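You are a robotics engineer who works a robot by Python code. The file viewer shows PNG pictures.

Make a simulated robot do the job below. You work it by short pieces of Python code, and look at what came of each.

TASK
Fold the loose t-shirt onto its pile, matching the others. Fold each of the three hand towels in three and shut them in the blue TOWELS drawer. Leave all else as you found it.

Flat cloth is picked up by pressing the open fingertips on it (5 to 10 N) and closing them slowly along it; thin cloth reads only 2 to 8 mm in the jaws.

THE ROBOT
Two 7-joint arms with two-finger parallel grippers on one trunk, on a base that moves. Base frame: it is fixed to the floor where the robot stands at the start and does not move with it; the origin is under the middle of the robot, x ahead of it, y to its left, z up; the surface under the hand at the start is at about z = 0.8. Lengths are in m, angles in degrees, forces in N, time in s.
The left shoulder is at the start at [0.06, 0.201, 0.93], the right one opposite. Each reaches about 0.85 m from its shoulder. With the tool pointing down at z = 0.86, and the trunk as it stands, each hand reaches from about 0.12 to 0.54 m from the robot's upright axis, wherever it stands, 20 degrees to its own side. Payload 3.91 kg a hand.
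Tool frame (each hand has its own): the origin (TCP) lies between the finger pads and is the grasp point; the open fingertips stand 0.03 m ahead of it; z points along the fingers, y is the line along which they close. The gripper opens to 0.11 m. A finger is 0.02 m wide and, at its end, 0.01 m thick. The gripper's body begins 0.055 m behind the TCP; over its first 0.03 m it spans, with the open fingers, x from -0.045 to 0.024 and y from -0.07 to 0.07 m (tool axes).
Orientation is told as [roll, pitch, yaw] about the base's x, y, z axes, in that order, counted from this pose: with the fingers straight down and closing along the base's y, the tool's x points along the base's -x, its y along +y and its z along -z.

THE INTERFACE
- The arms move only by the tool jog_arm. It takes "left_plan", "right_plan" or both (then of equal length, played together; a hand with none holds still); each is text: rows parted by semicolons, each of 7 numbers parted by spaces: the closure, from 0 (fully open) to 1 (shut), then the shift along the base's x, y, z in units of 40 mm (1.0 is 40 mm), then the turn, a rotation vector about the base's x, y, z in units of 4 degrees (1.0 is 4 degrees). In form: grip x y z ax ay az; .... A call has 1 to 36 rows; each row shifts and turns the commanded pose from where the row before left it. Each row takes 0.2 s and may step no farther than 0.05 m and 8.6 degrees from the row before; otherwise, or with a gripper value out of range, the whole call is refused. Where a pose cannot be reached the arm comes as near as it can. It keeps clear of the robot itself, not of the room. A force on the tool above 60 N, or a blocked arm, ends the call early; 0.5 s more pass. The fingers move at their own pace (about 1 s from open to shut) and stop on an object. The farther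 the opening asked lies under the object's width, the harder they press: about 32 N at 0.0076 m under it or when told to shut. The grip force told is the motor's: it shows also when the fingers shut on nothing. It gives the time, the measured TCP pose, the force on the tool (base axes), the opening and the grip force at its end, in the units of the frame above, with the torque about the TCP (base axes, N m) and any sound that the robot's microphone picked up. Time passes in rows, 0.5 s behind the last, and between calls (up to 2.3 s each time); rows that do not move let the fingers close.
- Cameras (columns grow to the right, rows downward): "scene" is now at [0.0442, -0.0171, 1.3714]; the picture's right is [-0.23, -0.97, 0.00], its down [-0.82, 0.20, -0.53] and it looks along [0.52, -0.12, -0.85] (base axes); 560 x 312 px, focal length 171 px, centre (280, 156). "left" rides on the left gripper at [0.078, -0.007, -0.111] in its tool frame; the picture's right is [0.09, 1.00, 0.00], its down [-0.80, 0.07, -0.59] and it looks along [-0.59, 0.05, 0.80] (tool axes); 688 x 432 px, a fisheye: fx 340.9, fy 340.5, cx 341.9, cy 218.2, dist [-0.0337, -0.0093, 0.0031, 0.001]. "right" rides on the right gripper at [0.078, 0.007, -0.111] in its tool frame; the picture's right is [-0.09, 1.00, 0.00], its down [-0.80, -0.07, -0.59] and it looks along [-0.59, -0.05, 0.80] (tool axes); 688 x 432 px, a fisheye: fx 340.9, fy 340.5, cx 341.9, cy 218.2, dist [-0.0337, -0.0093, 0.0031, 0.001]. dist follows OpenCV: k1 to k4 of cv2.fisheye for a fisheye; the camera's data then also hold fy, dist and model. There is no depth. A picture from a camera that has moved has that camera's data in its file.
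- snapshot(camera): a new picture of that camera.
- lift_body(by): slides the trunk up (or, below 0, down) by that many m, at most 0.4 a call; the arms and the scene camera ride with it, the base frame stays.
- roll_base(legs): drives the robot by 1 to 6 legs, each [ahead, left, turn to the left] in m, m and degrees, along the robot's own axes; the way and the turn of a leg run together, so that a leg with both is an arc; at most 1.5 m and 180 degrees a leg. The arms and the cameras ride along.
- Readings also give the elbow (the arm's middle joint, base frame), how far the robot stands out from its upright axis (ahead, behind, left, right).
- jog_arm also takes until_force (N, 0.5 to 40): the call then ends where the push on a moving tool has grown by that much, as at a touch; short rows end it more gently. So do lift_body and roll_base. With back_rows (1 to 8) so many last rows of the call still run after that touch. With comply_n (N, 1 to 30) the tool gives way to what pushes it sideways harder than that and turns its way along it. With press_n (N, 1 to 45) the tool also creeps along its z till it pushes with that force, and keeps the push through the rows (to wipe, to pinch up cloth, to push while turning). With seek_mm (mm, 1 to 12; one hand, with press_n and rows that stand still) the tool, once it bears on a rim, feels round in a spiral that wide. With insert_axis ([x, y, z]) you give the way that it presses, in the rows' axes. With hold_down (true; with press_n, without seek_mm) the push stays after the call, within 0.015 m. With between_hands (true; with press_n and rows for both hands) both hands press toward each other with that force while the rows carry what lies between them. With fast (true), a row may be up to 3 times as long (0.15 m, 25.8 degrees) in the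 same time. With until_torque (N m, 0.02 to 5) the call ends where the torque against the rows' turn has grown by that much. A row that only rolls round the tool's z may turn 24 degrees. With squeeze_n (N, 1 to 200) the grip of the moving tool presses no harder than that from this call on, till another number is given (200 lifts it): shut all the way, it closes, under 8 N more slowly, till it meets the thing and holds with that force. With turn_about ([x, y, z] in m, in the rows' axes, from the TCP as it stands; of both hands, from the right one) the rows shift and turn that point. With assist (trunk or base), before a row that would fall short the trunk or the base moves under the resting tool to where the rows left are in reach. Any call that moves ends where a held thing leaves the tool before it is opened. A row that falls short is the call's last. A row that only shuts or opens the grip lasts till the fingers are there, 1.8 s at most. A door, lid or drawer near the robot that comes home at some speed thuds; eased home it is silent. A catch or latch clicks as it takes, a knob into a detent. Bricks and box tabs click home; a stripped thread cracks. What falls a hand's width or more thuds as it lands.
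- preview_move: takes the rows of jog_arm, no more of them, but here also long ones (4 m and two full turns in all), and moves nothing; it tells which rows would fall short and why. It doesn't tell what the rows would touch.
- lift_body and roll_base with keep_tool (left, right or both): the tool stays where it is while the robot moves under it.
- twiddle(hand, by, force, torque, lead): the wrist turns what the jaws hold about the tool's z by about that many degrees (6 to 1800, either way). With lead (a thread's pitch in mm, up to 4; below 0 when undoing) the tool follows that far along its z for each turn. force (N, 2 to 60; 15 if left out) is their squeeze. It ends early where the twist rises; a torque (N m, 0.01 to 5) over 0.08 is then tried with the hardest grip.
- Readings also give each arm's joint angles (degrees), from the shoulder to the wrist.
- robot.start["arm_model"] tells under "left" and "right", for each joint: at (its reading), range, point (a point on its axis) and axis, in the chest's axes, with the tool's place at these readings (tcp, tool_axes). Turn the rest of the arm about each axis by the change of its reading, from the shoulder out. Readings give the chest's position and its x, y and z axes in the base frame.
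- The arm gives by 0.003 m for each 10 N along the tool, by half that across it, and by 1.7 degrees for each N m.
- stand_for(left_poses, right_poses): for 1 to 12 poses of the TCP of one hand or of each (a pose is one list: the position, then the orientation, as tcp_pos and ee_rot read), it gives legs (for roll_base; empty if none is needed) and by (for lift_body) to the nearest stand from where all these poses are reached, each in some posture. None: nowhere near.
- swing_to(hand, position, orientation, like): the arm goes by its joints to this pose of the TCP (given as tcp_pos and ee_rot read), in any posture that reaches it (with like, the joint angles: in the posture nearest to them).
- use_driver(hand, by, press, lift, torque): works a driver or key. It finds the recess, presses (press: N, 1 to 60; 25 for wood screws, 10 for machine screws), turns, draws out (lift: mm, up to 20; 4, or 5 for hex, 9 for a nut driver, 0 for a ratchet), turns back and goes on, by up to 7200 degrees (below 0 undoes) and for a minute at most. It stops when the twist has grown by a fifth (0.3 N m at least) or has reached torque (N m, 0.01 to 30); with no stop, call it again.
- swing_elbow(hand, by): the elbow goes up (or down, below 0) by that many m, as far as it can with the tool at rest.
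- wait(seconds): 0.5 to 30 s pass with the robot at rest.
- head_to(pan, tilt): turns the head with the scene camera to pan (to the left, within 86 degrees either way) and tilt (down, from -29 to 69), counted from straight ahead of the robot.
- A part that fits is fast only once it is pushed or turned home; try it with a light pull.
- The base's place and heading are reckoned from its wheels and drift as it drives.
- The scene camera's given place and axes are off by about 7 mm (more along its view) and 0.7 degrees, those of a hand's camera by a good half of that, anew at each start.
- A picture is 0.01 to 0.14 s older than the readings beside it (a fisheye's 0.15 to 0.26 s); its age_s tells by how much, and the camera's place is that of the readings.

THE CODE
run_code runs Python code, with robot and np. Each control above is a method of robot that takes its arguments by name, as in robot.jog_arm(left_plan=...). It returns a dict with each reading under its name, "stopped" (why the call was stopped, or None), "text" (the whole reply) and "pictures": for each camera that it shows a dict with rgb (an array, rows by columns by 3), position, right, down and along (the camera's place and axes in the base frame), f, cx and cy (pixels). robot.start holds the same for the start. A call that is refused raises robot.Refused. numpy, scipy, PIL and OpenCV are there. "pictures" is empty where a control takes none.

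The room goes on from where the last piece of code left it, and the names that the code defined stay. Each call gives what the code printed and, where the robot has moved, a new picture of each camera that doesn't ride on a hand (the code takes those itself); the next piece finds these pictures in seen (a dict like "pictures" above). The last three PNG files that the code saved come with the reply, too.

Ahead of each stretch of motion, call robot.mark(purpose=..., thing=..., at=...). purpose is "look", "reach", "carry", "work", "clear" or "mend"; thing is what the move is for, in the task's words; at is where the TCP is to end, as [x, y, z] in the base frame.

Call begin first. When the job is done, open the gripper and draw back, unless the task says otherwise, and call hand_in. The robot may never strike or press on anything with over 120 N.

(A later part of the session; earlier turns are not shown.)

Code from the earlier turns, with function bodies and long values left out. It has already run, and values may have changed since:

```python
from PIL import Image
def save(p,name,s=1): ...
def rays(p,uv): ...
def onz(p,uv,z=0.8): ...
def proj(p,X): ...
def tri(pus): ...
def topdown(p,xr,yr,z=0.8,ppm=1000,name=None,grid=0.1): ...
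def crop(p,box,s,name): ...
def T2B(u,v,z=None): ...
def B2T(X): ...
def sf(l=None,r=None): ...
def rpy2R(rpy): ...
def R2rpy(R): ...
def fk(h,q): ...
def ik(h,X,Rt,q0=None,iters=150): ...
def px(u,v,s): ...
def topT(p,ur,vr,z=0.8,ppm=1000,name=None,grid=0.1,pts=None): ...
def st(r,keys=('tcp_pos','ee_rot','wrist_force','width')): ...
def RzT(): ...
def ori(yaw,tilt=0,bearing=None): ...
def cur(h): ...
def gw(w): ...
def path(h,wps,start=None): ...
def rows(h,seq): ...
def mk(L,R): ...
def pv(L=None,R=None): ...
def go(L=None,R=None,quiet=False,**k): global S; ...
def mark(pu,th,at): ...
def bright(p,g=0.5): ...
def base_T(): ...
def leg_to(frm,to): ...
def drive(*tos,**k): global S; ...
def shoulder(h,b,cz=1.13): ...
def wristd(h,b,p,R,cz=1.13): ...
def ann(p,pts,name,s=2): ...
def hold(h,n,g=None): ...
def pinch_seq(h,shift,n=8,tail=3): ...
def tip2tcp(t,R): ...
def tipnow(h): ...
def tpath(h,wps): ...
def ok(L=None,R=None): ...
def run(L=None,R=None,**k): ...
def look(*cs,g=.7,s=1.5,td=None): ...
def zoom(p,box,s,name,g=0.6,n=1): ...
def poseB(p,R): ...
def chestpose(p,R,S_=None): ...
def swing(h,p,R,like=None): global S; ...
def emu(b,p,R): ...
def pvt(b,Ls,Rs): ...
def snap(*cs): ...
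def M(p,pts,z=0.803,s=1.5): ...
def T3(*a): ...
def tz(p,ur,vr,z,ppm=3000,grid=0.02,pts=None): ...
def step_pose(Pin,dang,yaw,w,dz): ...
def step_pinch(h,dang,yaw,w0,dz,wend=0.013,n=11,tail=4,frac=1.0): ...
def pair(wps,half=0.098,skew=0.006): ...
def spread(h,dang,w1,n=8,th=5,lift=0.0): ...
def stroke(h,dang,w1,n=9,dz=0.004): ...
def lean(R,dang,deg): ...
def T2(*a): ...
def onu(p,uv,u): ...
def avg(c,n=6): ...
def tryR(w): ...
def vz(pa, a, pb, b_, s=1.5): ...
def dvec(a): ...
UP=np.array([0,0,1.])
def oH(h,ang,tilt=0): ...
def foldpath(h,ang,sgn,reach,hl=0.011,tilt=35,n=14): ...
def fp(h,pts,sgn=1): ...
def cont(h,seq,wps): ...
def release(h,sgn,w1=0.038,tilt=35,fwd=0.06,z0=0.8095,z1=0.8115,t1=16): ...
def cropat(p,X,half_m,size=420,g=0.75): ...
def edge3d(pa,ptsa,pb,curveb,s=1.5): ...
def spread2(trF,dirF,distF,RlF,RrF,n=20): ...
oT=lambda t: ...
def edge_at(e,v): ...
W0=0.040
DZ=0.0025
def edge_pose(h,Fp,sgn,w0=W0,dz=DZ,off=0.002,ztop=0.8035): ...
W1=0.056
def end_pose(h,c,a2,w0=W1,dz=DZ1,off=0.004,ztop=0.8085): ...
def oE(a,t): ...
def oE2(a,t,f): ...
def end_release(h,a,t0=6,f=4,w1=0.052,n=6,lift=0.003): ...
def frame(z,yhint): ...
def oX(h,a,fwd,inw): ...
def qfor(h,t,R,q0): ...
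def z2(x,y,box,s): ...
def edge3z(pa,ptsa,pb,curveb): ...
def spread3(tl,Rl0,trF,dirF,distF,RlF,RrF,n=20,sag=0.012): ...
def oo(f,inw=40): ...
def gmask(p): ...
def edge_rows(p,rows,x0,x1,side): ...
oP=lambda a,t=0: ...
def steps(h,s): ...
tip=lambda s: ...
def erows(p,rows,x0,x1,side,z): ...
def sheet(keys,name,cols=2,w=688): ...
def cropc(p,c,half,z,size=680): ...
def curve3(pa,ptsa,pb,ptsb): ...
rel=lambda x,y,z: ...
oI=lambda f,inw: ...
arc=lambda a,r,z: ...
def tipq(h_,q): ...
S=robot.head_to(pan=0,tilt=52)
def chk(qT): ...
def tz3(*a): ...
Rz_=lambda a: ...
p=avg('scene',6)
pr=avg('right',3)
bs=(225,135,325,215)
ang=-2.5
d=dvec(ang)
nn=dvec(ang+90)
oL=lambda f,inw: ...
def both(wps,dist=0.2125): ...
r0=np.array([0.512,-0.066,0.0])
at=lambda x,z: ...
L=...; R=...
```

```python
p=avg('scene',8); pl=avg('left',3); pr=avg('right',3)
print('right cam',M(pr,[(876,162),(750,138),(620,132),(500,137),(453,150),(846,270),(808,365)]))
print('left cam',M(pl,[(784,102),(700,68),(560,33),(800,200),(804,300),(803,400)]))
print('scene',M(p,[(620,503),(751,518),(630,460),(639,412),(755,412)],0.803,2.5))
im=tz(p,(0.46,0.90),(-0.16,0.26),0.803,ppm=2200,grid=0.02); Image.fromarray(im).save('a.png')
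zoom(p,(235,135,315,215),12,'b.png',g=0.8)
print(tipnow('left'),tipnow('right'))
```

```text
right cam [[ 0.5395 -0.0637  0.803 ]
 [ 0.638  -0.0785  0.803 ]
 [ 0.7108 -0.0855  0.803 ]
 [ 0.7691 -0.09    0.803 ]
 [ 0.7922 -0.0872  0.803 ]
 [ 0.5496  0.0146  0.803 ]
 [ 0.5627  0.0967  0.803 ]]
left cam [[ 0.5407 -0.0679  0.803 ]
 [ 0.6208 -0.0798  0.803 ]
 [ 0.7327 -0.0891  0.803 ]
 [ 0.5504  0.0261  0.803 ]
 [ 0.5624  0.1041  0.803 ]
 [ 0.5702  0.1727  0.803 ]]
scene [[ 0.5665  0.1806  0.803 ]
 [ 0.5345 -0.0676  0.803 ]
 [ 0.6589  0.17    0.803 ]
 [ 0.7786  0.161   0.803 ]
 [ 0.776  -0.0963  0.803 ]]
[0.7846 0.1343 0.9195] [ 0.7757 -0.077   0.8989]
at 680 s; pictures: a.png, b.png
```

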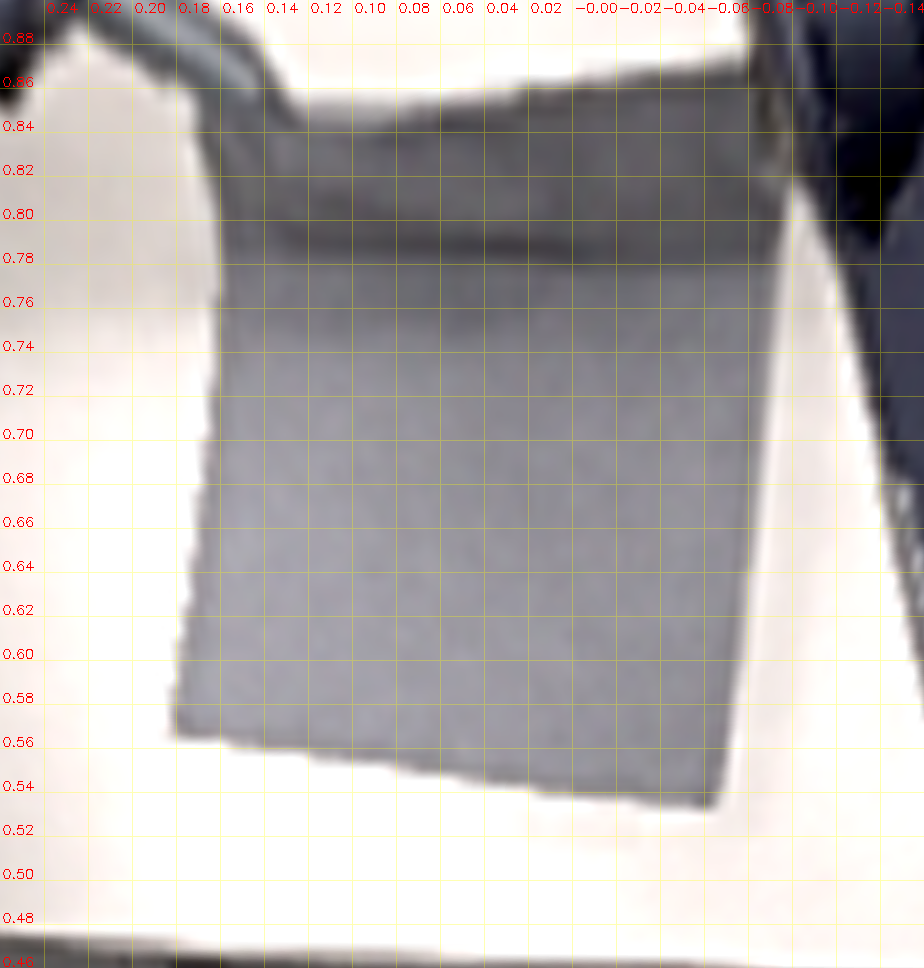

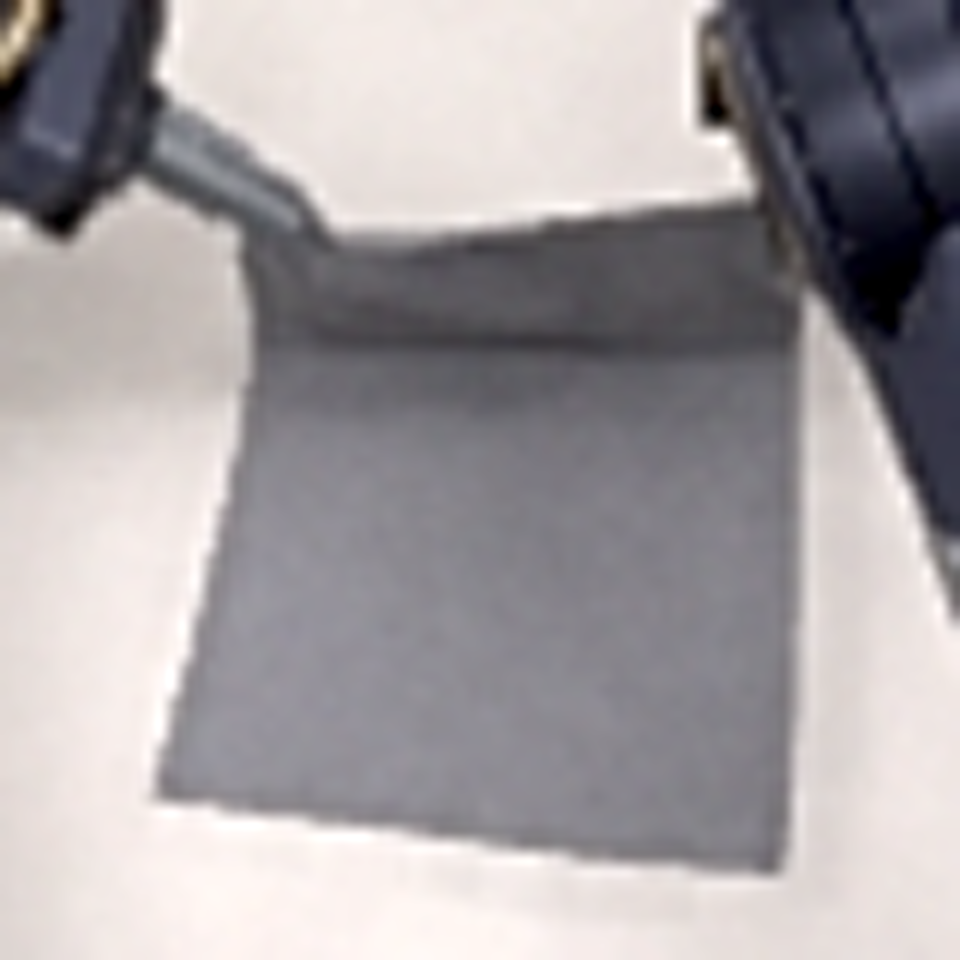

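```python
ang=-6.3; d=dvec(ang); nn=dvec(ang+90)
NR=np.array([0.5405,-0.0655,0.8]); NL=np.array([0.571,0.185,0.8])
E={'right':NR+nn*0.0125+d*0.376}; E['left']=NL-nn*0.027+d*0.376
print(E,[(E[h]-tipnow(h))@d for h in E],[(E[h]-tipnow(h))@nn for h in E],np.linalg.norm(E['left']-E['right']))
R=fp('right',[(3,.160,.078,6),(10,.224,.012,15)],-1)
L=tpath('left',[(3,E['left']-d*0.168+UP*0.088,oL(3,47),1.0),(10,E['left']-d*0.222+UP*0.019,oL(8,44),1.0)])
print(steps('left',L),steps('right',R)); ok(L,R)
mark('work','grey hand towel',(0.70,0.04,0.845))
go(L,R)
o=look('scene','left','right')
```

```text
{'right': array([ 0.9156, -0.0943,  0.8   ]), 'left': array([0.9418, 0.1169, 0.8   ])} [np.float64(0.14099003943661792), np.float64(0.15812674510824368)] [np.float64(-0.0018816230192639368), np.float64(2.7794693193989563e-06)] 0.21285289485803535
(np.float64(0.0142), np.float64(2.6)) (np.float64(0.0161), np.float64(3.5))
t 682.9 stopped None base [0.1829, -0.0079, -11.9] T [0.1809 0.0279] chest z 1.132
  left T [0.7201 0.162  0.8411] rpyT [-11.   43.4  76. ] F [-0.9, -1.3, -1.0] w 0.0029 gf 32.4 q [2.3, 66.5, -20.1, 79.7, 55.8, 55.0, 28.0]
  right T [ 0.6859 -0.0691  0.844 ] rpyT [-14.7   0.3  84. ] F [0.5, 0.5, 0.4] w 0.0031 gf 32.7 q [-38.0, 68.0, -36.4, 99.7, 35.1, 13.8, -97.0]
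  >> ["left joints allow a turn about the tool's z of: [270.0, -150.0]", "right joints allow a turn about the tool's z of: [300.0, -160.0]"]
at 683 s; pictures: scene, scene.png, left.png, right.png
```

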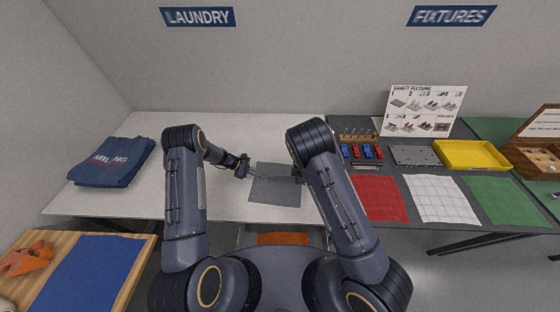

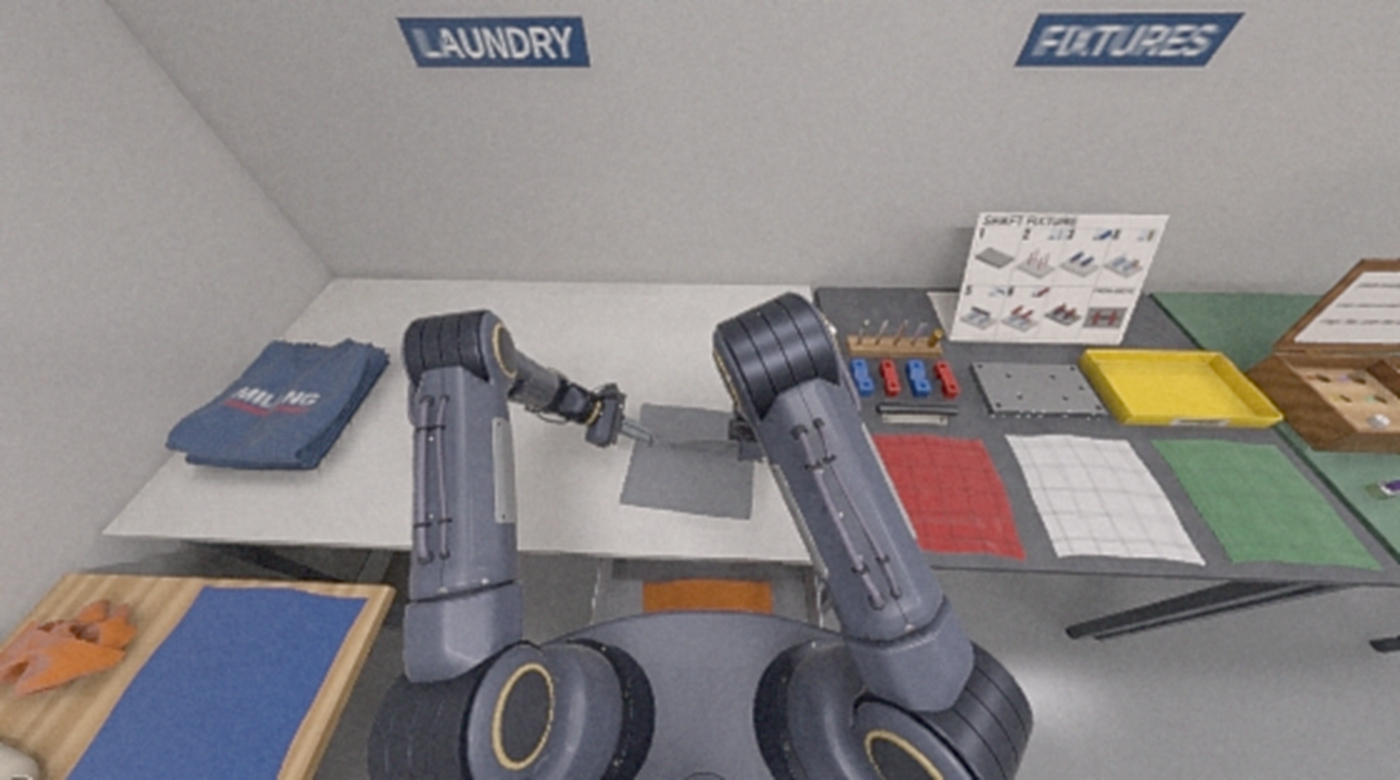

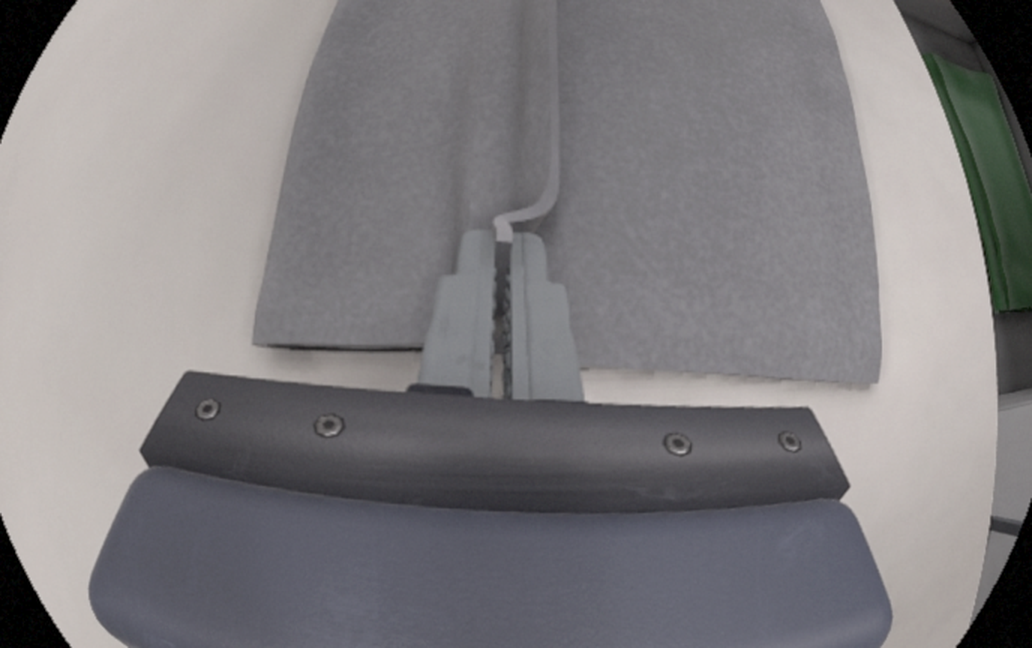

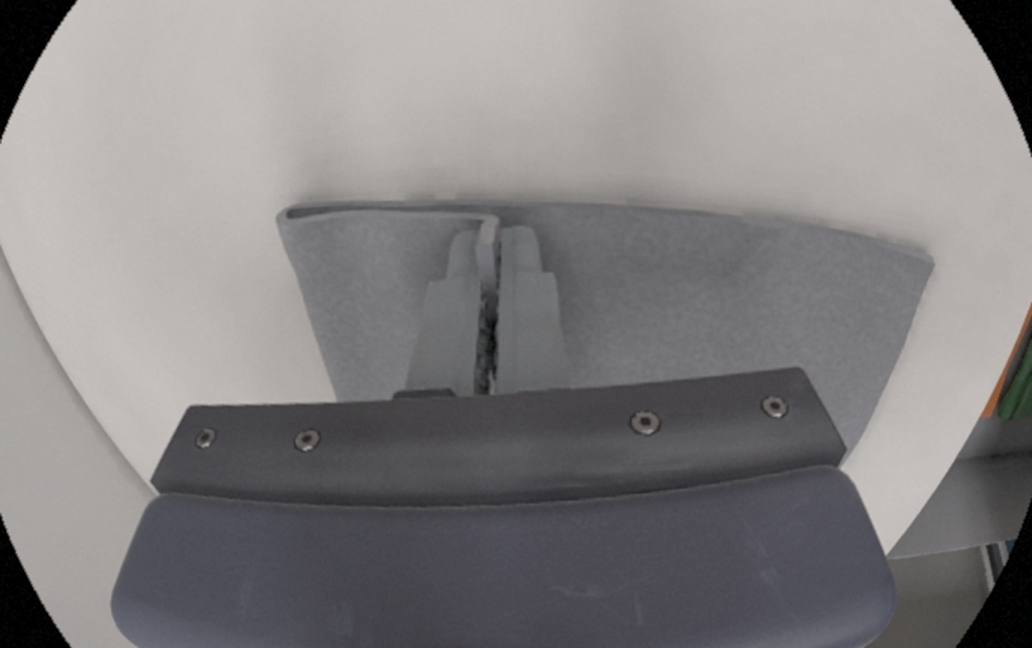

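```python
pl,pr=snap('left','right')
def tl_(X): X=np.atleast_2d(X); return np.c_[(X-NR)@d,(X-NR)@nn].round(4)
print('left cam fold',tl_(M(pl,[(253,344),(278,200),(336,2)],0.806)),'near',tl_(M(pl,[(878,384),(872,200),(822,2)])),'side',tl_(M(pl,[(420,351),(590,369),(740,378)],0.803)),tl_(M(pl,[(420,347)],0.812)))
print('right cam fold',tl_(M(pr,[(277,217),(310,315),(335,398)],0.806)),'near',tl_(M(pr,[(933,262),(890,370),(848,450)])),'side',tl_(M(pr,[(400,205),(600,205),(780,222)],0.803)),tl_(M(pr,[(400,213),(480,216)],0.812)))
print(tl_(tipnow('left')),tl_(tipnow('right')))
```

```text
left cam fold [[0.2526 0.2551]
 [0.2509 0.1962]
 [0.2496 0.0859]] near [[ 0.0075  0.2585]
 [ 0.003   0.181 ]
 [-0.0002  0.062 ]] side [[0.1845 0.2531]
 [0.1258 0.256 ]
 [0.0717 0.2572]] [[0.1821 0.2525]]
right cam fold [[0.2476 0.0012]
 [0.2468 0.0494]
 [0.2512 0.1009]] near [[0.0012 0.0045]
 [0.0026 0.0532]
 [0.0043 0.1007]] side [[ 0.1911 -0.0007]
 [ 0.1221 -0.002 ]
 [ 0.0644 -0.0015]] [[ 0.1865 -0.0017]
 [ 0.1585 -0.0008]]
[[0.1565 0.225 ]] [[0.1525 0.0122]]
at 683 s; pictures: none, as the robot has not moved
```

```python
YAW={'left':90,'right':90}
def oH(h,ang,tilt=0): return ori(ang+YAW[h],tilt,ang)
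def edge_pose(h,Fp,sgn,w0=W0,dz=DZ,off=0.002,ztop=0.8035):
    dang=ang if sgn>0 else ang+180; dd=dvec(dang)
    Pin=Fp+dd*(w0-off); Pin[2]=ztop
    return step_pose(Pin,dang,ang+YAW[h],w0,dz)
Fl=NR+nn*0.219+d*0.004; Fr=NR+nn*0.036+d*0.002
el=edge_pose('left',Fl,1); er=edge_pose('right',Fr,1)
R=release('right',-1,w1=0.04,tilt=15,fwd=0.066,z0=0.812,z1=0.8135,t1=6)
t=tipnow('left'); w=gw(0.04)
L=tpath('left',[(3,t+d*0.013+UP*0.002,None,w),(5,t+d*0.018+UP*0.003,None,w),(11,t-d*0.048+UP*0.003,oL(4,42),w)])
L=cont('left',L,[(3,tip(L)-d*0.022+UP*0.018,oL(3,30),None),(10,el[0]+UP*0.04,el[1],gw(W0))])
R=cont('right',R,[(3,tip(R)-d*0.022+UP*0.018,None,None),(10,er[0]+UP*0.04,er[1],gw(W0))])
print(len(L),len(R),steps('left',L),steps('right',R)); pv(L,R)
print(pvt(base_T(),[(el[0]+UP*0.04,el[1]),el,(el[0]+d*0.12+UP*0.09,oH('left',ang,-10)),(el[0]+d*0.2+UP*0.015,oH('left',ang,-15)),(el[0]+d*0.24+UP*0.015,oH('left',ang,-6))],[(er[0]+UP*0.04,er[1]),er,(er[0]+d*0.12+UP*0.09,oH('right',ang,-10)),(er[0]+d*0.2+UP*0.015,oH('right',ang,-15)),(er[0]+d*0.24+UP*0.015,oH('right',ang,-6))]))
for h_,s_ in (('left',L),('right',R)):
    q=S[h_+'_joint angles']
    for k in range(len(s_)): q,e_=qfor(h_,s_[k][0]+0.03*s_[k][1][:,2],s_[k][1],q)
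    print(q)
```

```text
21 21 (np.float64(0.0193), np.float64(4.3)) (np.float64(0.0112), np.float64(1.5))
PREVIEW every row is in reach
every row is in reach
[-43.6  60.1 -42.9 115.9  47.7  22.4  55.6]
[-50.5  61.3 -36.3 115.3  36.5  20.4 -91.4]
at 683 s; pictures: scene
```

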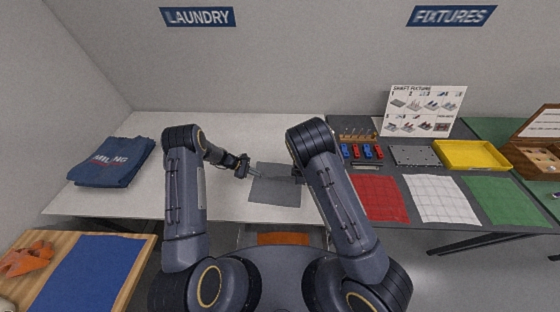

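```python
mark('clear','grey hand towel',(0.575,0.06,0.87))
go(L,R)
o=look('scene','left','right',td=((0.42,0.92),(-0.25,0.35)))
```

```text
t 688.0 stopped None base [0.1829, -0.0079, -11.9] T [0.1809 0.0279] chest z 1.1319
  left T [0.5848 0.15   0.8713] rpyT [-3.4 -0.1 83.6] F [-0.1, 0.2, 0.0] w 0.04 gf 0.1 q [-41.5, 58.4, -40.0, 116.3, 42.0, 19.9, 60.0]
  right T [ 0.5625 -0.0316  0.8721] rpyT [-3.4  0.3 83.4] F [0.1, 0.0, 0.2] w 0.04 gf 0.0 q [-51.5, 61.6, -36.8, 115.5, 37.3, 20.3, -91.4]
  >> ["left joints allow a turn about the tool's z of: [330.0, 0.0]", "right joints allow a turn about the tool's z of: [10.0, -170.0]"]
at 688 s; pictures: scene, scene.png, left.png, right.png
```

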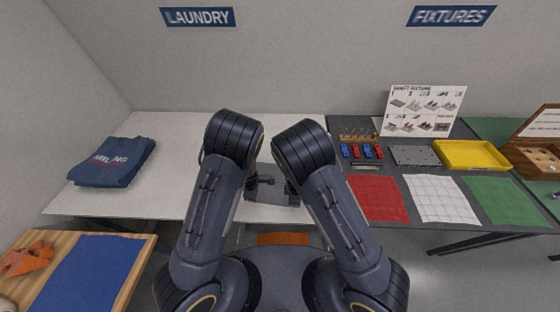

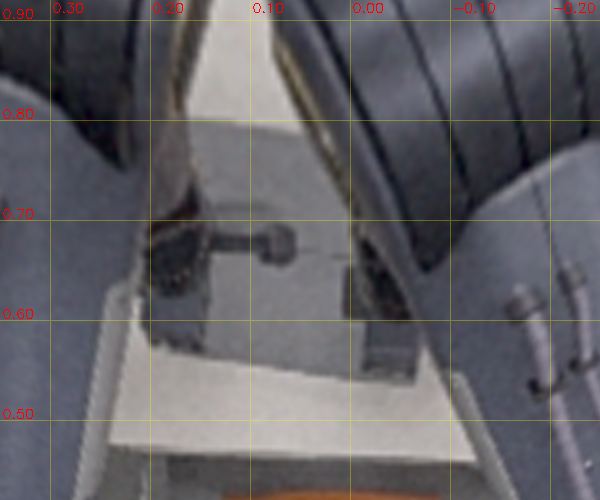

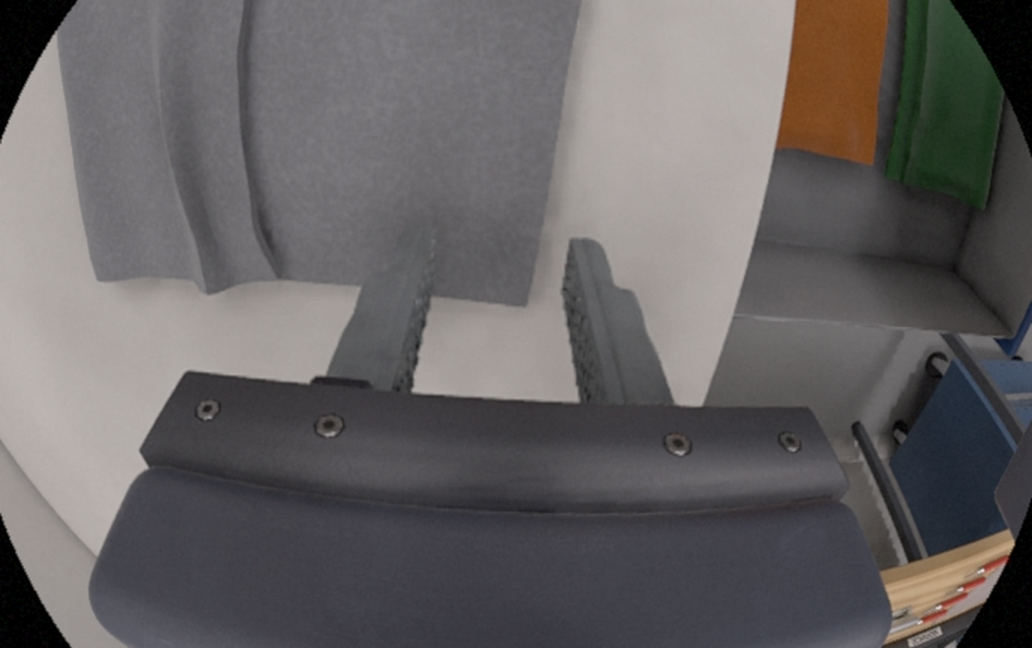

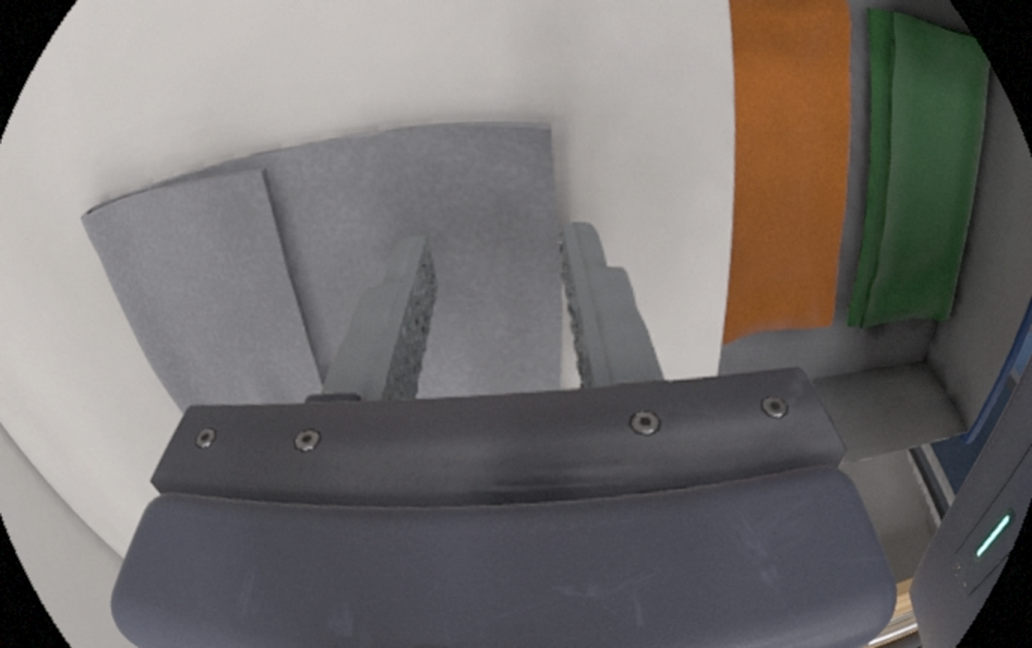

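```python
pl=avg('left',6); pr=avg('right',4)
bl=(20,0,380,220); zoom(pl,bl,4,'a.png',g=0.9)
print('L hem',tl_(M(pl,[(278,279),(255,215),(240,100),(248,5)],0.807)),'fold',tl_(M(pl,[(97,281),(75,160),(58,40)],0.806)))
print('L ridge',[tl_(M(pl,[(207,293),(180,210),(160,100)],z)) for z in (0.807,0.817)])
print('L near',tl_(M(pl,[(527,305),(540,235),(556,150),(579,5)])))
print('R hem',tl_(M(pr,[(263,169),(290,280),(320,380)],0.807)),'fold',tl_(M(pr,[(82,215),(130,320),(183,410)],0.806)))
print('R near',tl_(M(pr,[(551,127),(556,190),(560,240),(561,380)])))
```

```text
L hem [[0.1226 0.2559]
 [0.1292 0.2244]
 [0.1305 0.1736]
 [0.1253 0.1348]] fold [[0.2589 0.2676]
 [0.2493 0.1922]
 [0.2521 0.1245]]
L ridge [array([[0.1674, 0.2676],
       [0.1725, 0.2224],
       [0.1749, 0.1691]]), array([[0.1588, 0.2603],
       [0.1636, 0.2177],
       [0.1658, 0.1674]])]
L near [[0.0109 0.2597]
 [0.0091 0.2265]
 [0.0071 0.1913]
 [0.0052 0.1368]]
R hem [[0.1166 0.0052]
 [0.1202 0.0583]
 [0.125  0.1181]] fold [[0.2516 0.0027]
 [0.2487 0.0738]
 [0.2457 0.1468]]
R near [[0.0015 0.0046]
 [0.0012 0.0294]
 [0.0008 0.0507]
 [0.0032 0.1246]]
at 688 s; pictures: a.png
```

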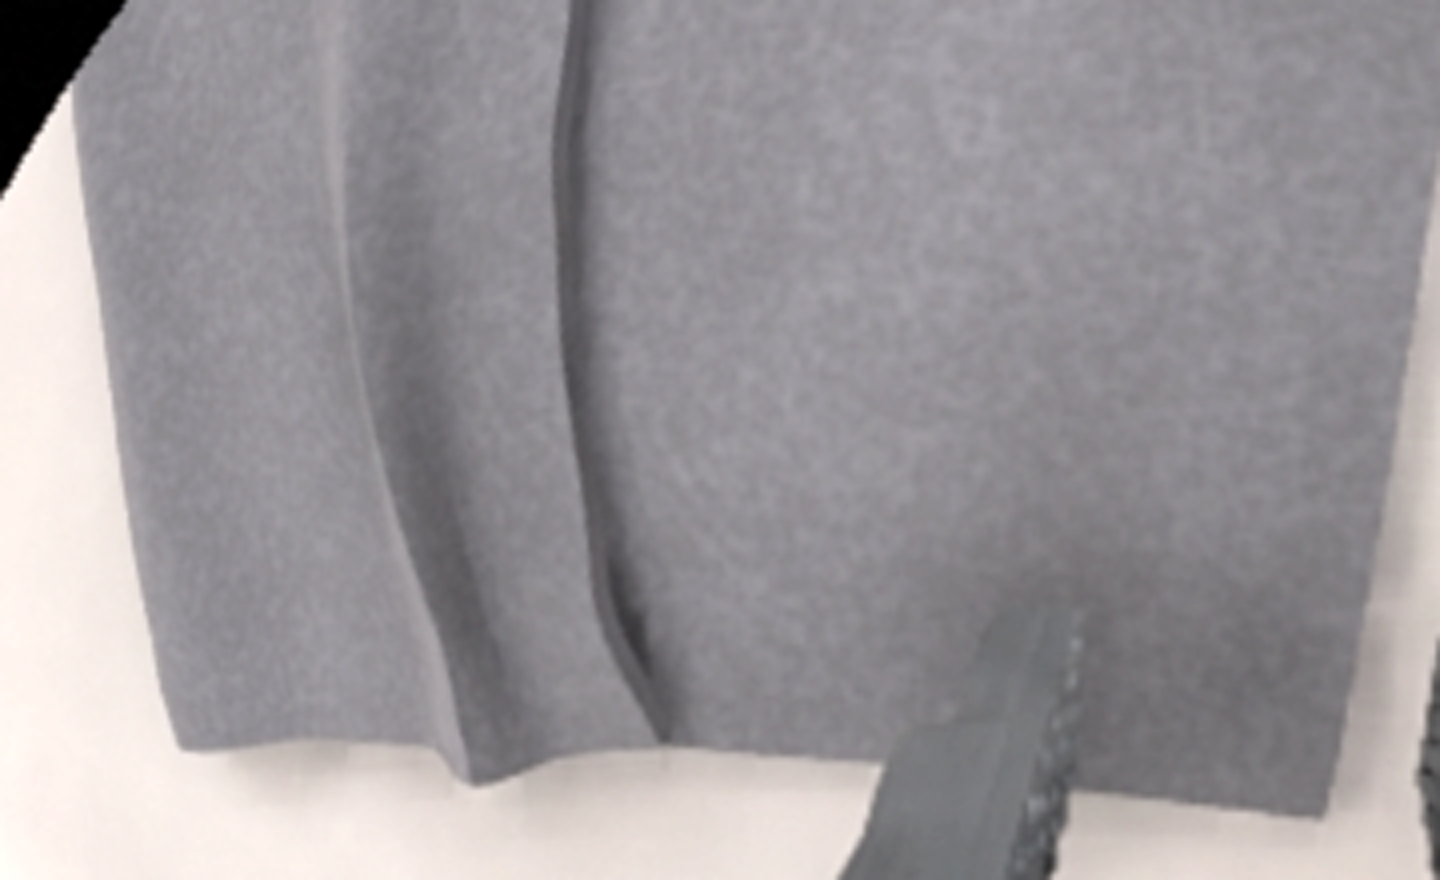

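```python
Fl=NR+nn*0.220+d*0.005; Fr=NR+nn*0.038+d*0.003
el=edge_pose('left',Fl,1,off=0.0025); er=edge_pose('right',Fr,1,off=0.0025)
L=tpath('left',[(3,el[0]+UP*0.012,el[1],gw(W0)),(5,el[0]+UP*0.003,el[1],gw(W0))])
R=tpath('right',[(3,er[0]+UP*0.012,er[1],gw(W0)),(5,er[0]+UP*0.003,er[1],gw(W0))])
mark('reach','grey hand towel',tip2tcp(*el))
run(L,R)
go(hold('left',6),hold('right',6),press_n=8)
print(tipnow('left'),tipnow('right'))
o=look('left','right')
```

```text
t 689.5 stopped None base [0.1829, -0.0079, -11.9] T [0.1809 0.0279] chest z 1.1319
  left T [0.585  0.1507 0.8356] rpyT [-3.4 -0.1 83.6] F [-0.2, 0.7, 0.3] w 0.04 gf 0.1 q [-35.2, 62.2, -34.1, 114.7, 44.1, 14.2, 57.2]
  right T [ 0.5631 -0.0298  0.8356] rpyT [-3.2 -0.2 84. ] F [0.2, 0.0, 0.5] w 0.04 gf 0.0 q [-45.6, 65.8, -31.2, 113.7, 38.2, 14.7, -93.3]
  >> ["left joints allow a turn about the tool's z of: [330.0, -20.0]", "right joints allow a turn about the tool's z of: [30.0, -170.0]"]
t 690.8 stopped None base [0.1828, -0.0079, -11.9] T [0.1808 0.0279] chest z 1.132
  left T [0.5852 0.1509 0.8315] rpyT [-3.1  0.  83.4] F [-2.2, 0.7, 9.0] w 0.0398 gf 0.1 q [-34.6, 63.0, -33.8, 114.1, 44.1, 14.3, 57.1]
  right T [ 0.5632 -0.0298  0.8333] rpyT [-3.  -0.1 84. ] F [-0.4, -0.2, 8.8] w 0.04 gf 0.0 q [-45.2, 66.2, -31.1, 113.2, 38.0, 15.0, -93.2]
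  >> ["left joints allow a turn about the tool's z of: [330.0, -20.0]", "right joints allow a turn about the tool's z of: [40.0, -170.0]"]
[0.5868 0.1507 0.8015] [ 0.5648 -0.0299  0.8033]
at 691 s; pictures: scene, left.png, right.png
```

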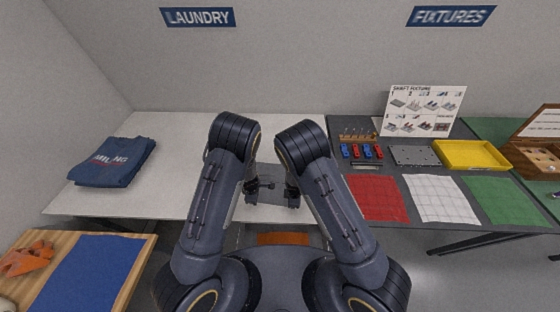

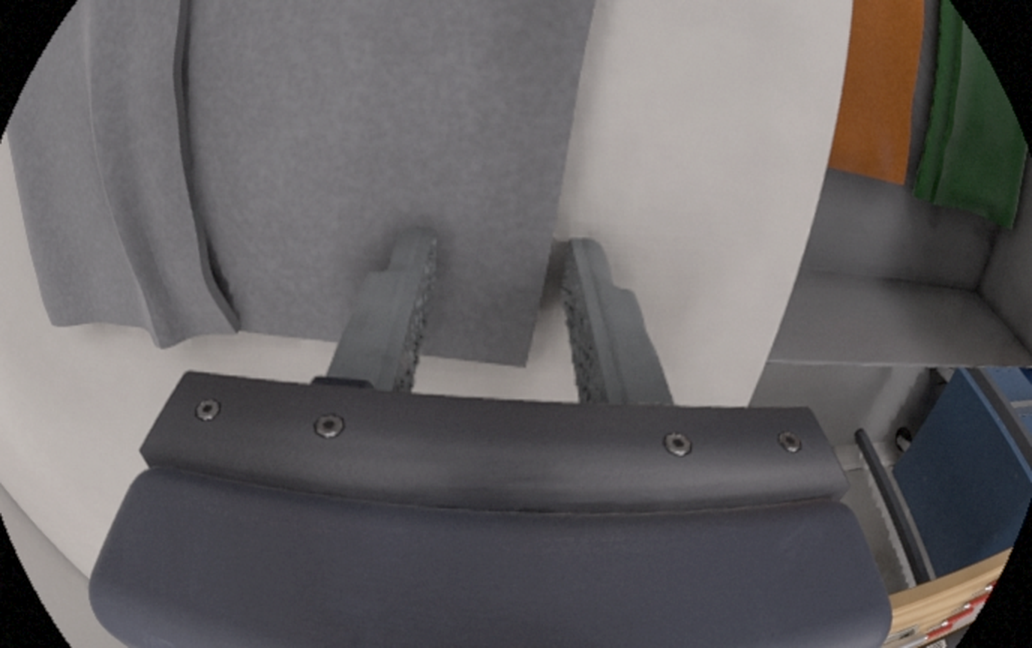

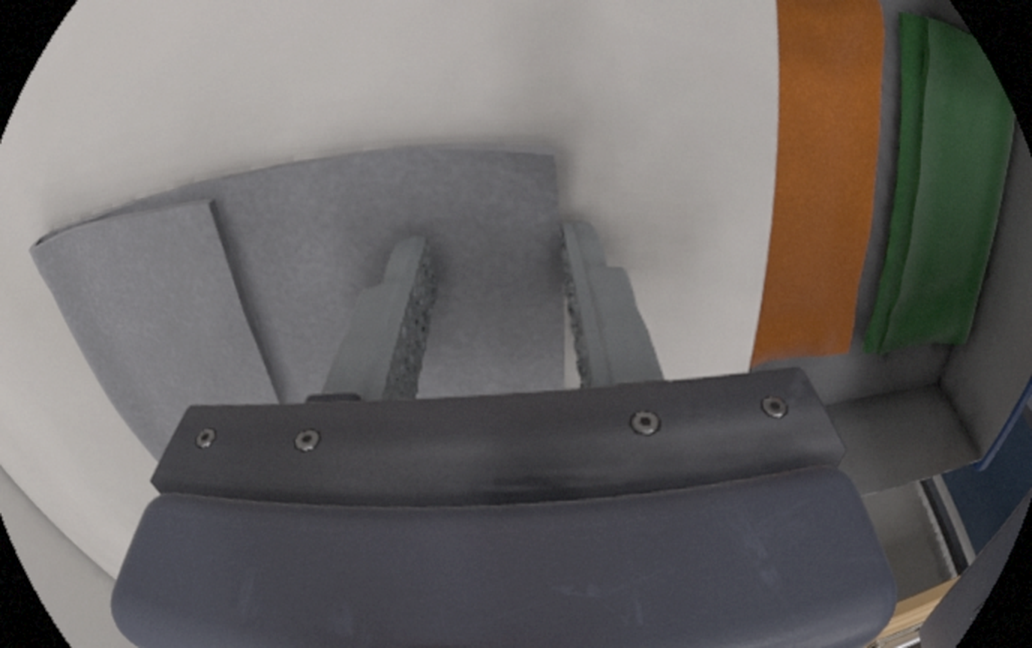

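```python
mark('reach','grey hand towel',cur('left')[0])
go(pinch_seq('left',d*0.014,n=9),pinch_seq('right',d*0.014,n=9),press_n=8)
print(tl_(tipnow('left')),tl_(tipnow('right')))
o=look('left','right')
```

```text
t 698.3 stopped None base [0.1828, -0.0079, -11.9] T [0.1808 0.0279] chest z 1.1319
  left T [0.5984 0.1491 0.8324] rpyT [-2.9  0.3 83.6] F [-2.7, 0.7, 7.5] w 0.0061 gf 14.7 q [-35.0, 63.9, -35.3, 111.3, 43.4, 17.3, 58.2]
  right T [ 0.5768 -0.0316  0.833 ] rpyT [-2.9 -0.3 84. ] F [-2.0, 0.7, 8.5] w 0.0043 gf 32.1 q [-44.2, 66.7, -31.9, 110.7, 37.0, 16.8, -93.1]
  >> ["left joints allow a turn about the tool's z of: [330.0, -10.0]", "right joints allow a turn about the tool's z of: [30.0, -170.0]"]
[[0.0355 0.2195]] [[0.0339 0.0379]]
at 698 s; pictures: scene, left.png, right.png
```

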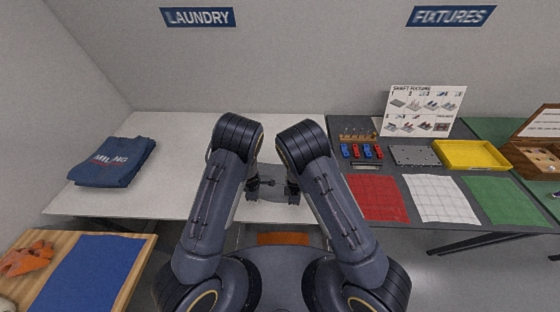

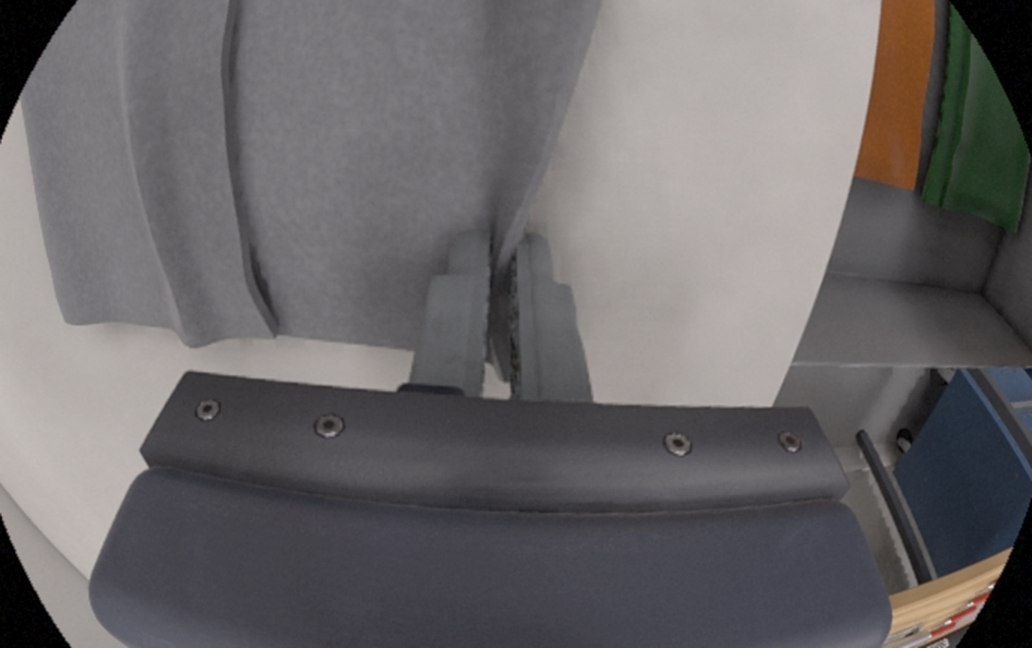

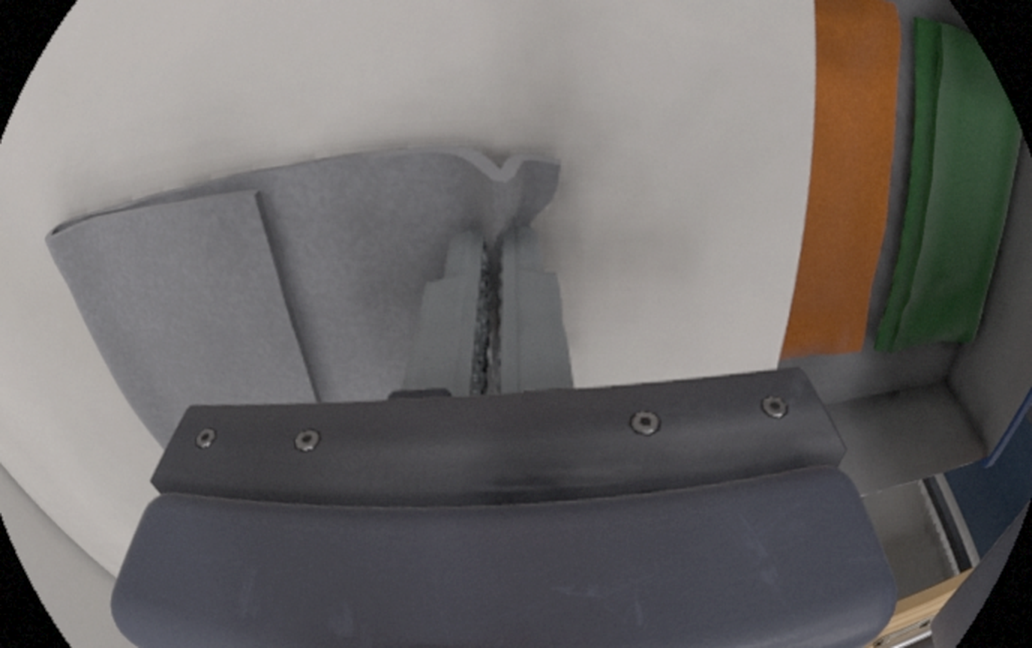

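```python
E={'left':NR+nn*0.2195+d*0.0075,'right':NR+nn*0.038+d*0.0005}
ptsL=[(1,.029,.004,-3),(2,.031,.010,-3),(4,.045,.036,0),(7,.081,.071,5),(10,.129,.093,10),(17,.215,.018,15)]
ptsR=[(1,.034,.004,-3),(2,.036,.010,-3),(4,.049,.036,0),(7,.083,.069,5),(10,.129,.089,10),(17,.211,.016,15)]
L=fp('left',ptsL,1); R=fp('right',ptsR,1); print(steps('left',L),steps('right',R)); ok(L,R)
mark('work','grey hand towel',(0.775,0.04,0.846))
go(L,R)
o=look('scene','left','right')
```

```text
(np.float64(0.0238), np.float64(1.7)) (np.float64(0.0229), np.float64(1.7))
t 702.8 stopped None base [0.1828, -0.0079, -11.9] T [0.1808 0.0279] chest z 1.1314
  left T [0.7949 0.1273 0.8458] rpyT [14.6 -0.4 83.8] F [-0.3, 0.8, -0.3] w 0.004 gf 31.7 q [-18.2, 88.1, -42.8, 36.1, 24.5, 79.3, 86.5]
  right T [ 0.7643 -0.0516  0.8435] rpyT [14.7  0.1 83.8] F [-0.2, 0.1, 1.1] w 0.0041 gf 32.3 q [-23.0, 84.5, -39.6, 47.6, 25.8, 73.0, -83.0]
  >> ["left joints allow a turn about the tool's z of: [270.0, -90.0]", "right joints allow a turn about the tool's z of: [260.0, -100.0]"]
at 703 s; pictures: scene, scene.png, left.png, right.png
```

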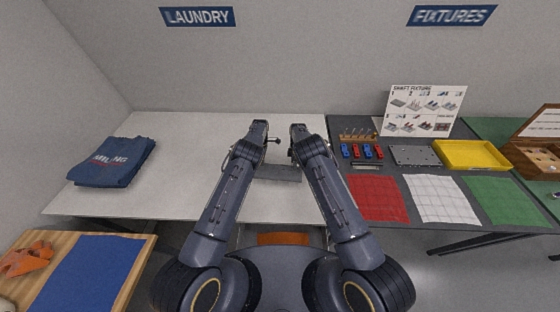

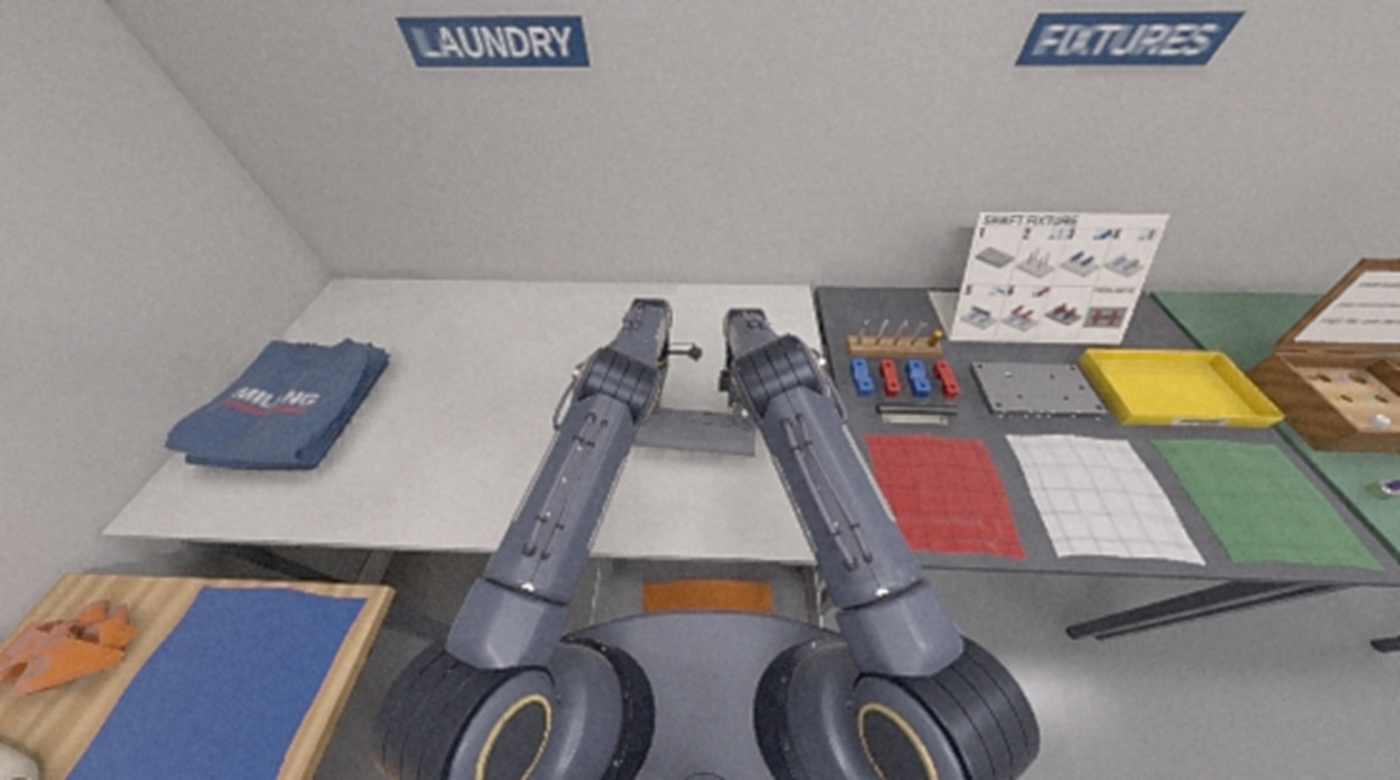

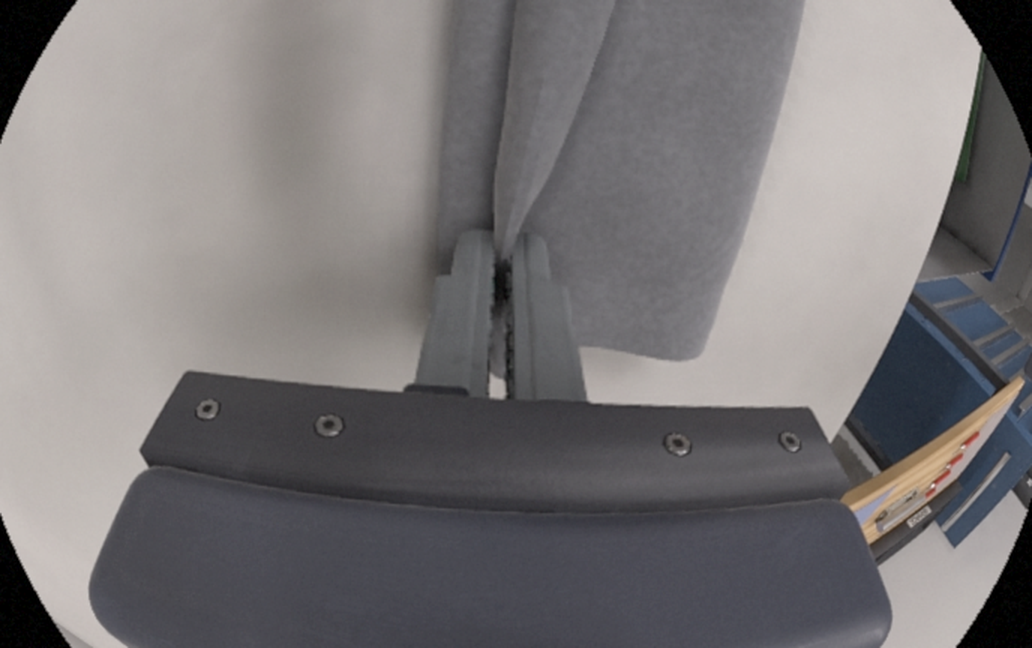

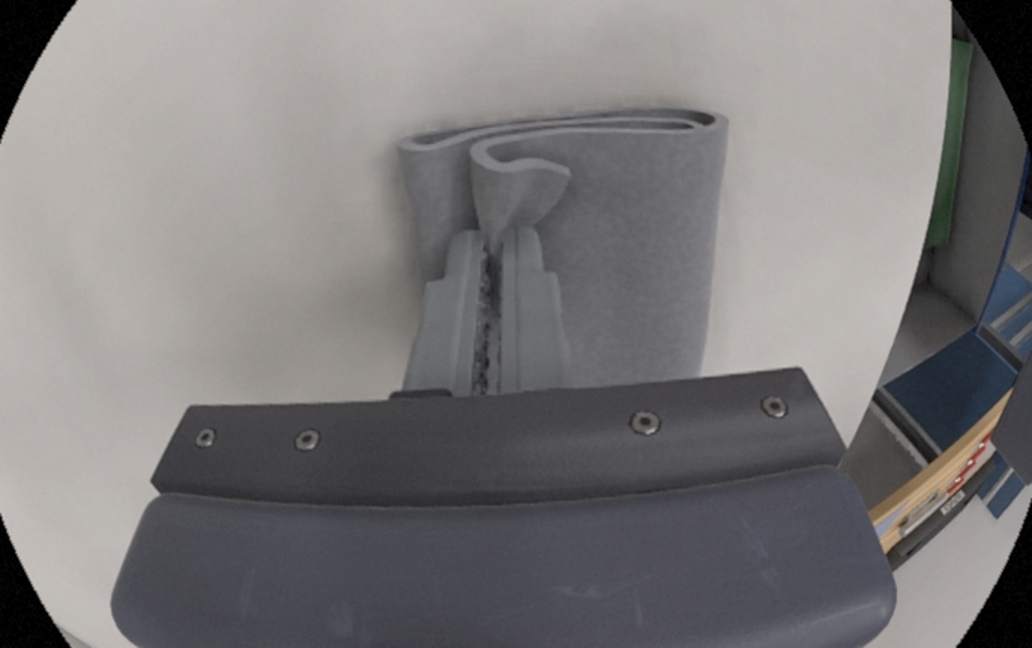

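```python
pl,pr=snap('left','right')
print(tl_(M(pl,[(700,357),(750,220),(805,3),(436,250),(450,3)],0.807)),tl_(M(pr,[(728,120),(702,372),(397,145),(420,300)],0.807)))
a2=-6.3
cl=NR+nn*0.257+d*0.186; cr=NR+nn*0.0+d*0.182
el=end_pose('left',cl,a2); er=end_pose('right',cr,a2)
L=release('left',1,w1=0.04,tilt=15,fwd=0.06,z0=0.8155,z1=0.816,t1=5); R=release('right',1,w1=0.04,tilt=15,fwd=0.06,z0=0.814,z1=0.815,t1=5)
L=cont('left',L,[(3,tip(L)+[0.0,0.002,0.03],oH('left',ang-8,0),None),(15,el[0]+UP*0.05,el[1],gw(W1))])
R=cont('right',R,[(3,tip(R)+[0.0,-0.002,0.03],oH('right',ang-8,0),None),(15,er[0]+UP*0.05,er[1],gw(W1))])
print(steps('left',L),steps('right',R)); ok(L,R)
mark('clear','grey hand towel',(0.74,0.04,0.885))
go(L,R)
o=look('scene','left','right',td=((0.52,0.92),(-0.2,0.3)))
```

```text
[[0.1187 0.2813]
 [0.1178 0.2086]
 [0.1158 0.1142]
 [0.2431 0.2197]
 [0.2424 0.1408]] [[ 0.1235  0.003 ]
 [ 0.1212  0.1228]
 [ 0.2381 -0.0018]
 [ 0.2406  0.0521]]
(np.float64(0.0129), np.float64(6.9)) (np.float64(0.0128), np.float64(6.9))
t 708.7 stopped None base [0.1829, -0.0079, -11.9] T [0.1809 0.0279] chest z 1.1319
  left T [0.7519 0.1501 0.8848] rpyT [-7.4  0.3 -6.4] F [0.1, 0.5, -0.2] w 0.056 gf 0.1 q [-16.1, 62.8, -21.9, 74.7, 9.4, 46.8, -6.8]
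  right T [ 0.7232 -0.0654  0.8842] rpyT [ 7.4 -0.1 -6.6] F [0.2, -0.2, -0.1] w 0.056 gf 0.0 q [-38.6, 73.4, -53.1, 82.5, 51.6, 51.0, -17.5]
  >> ["left joints allow a turn about the tool's z of: [200.0, -130.0]", "right joints allow a turn about the tool's z of: [200.0, -220.0]"]
at 709 s; pictures: scene, scene.png, left.png, right.png
```

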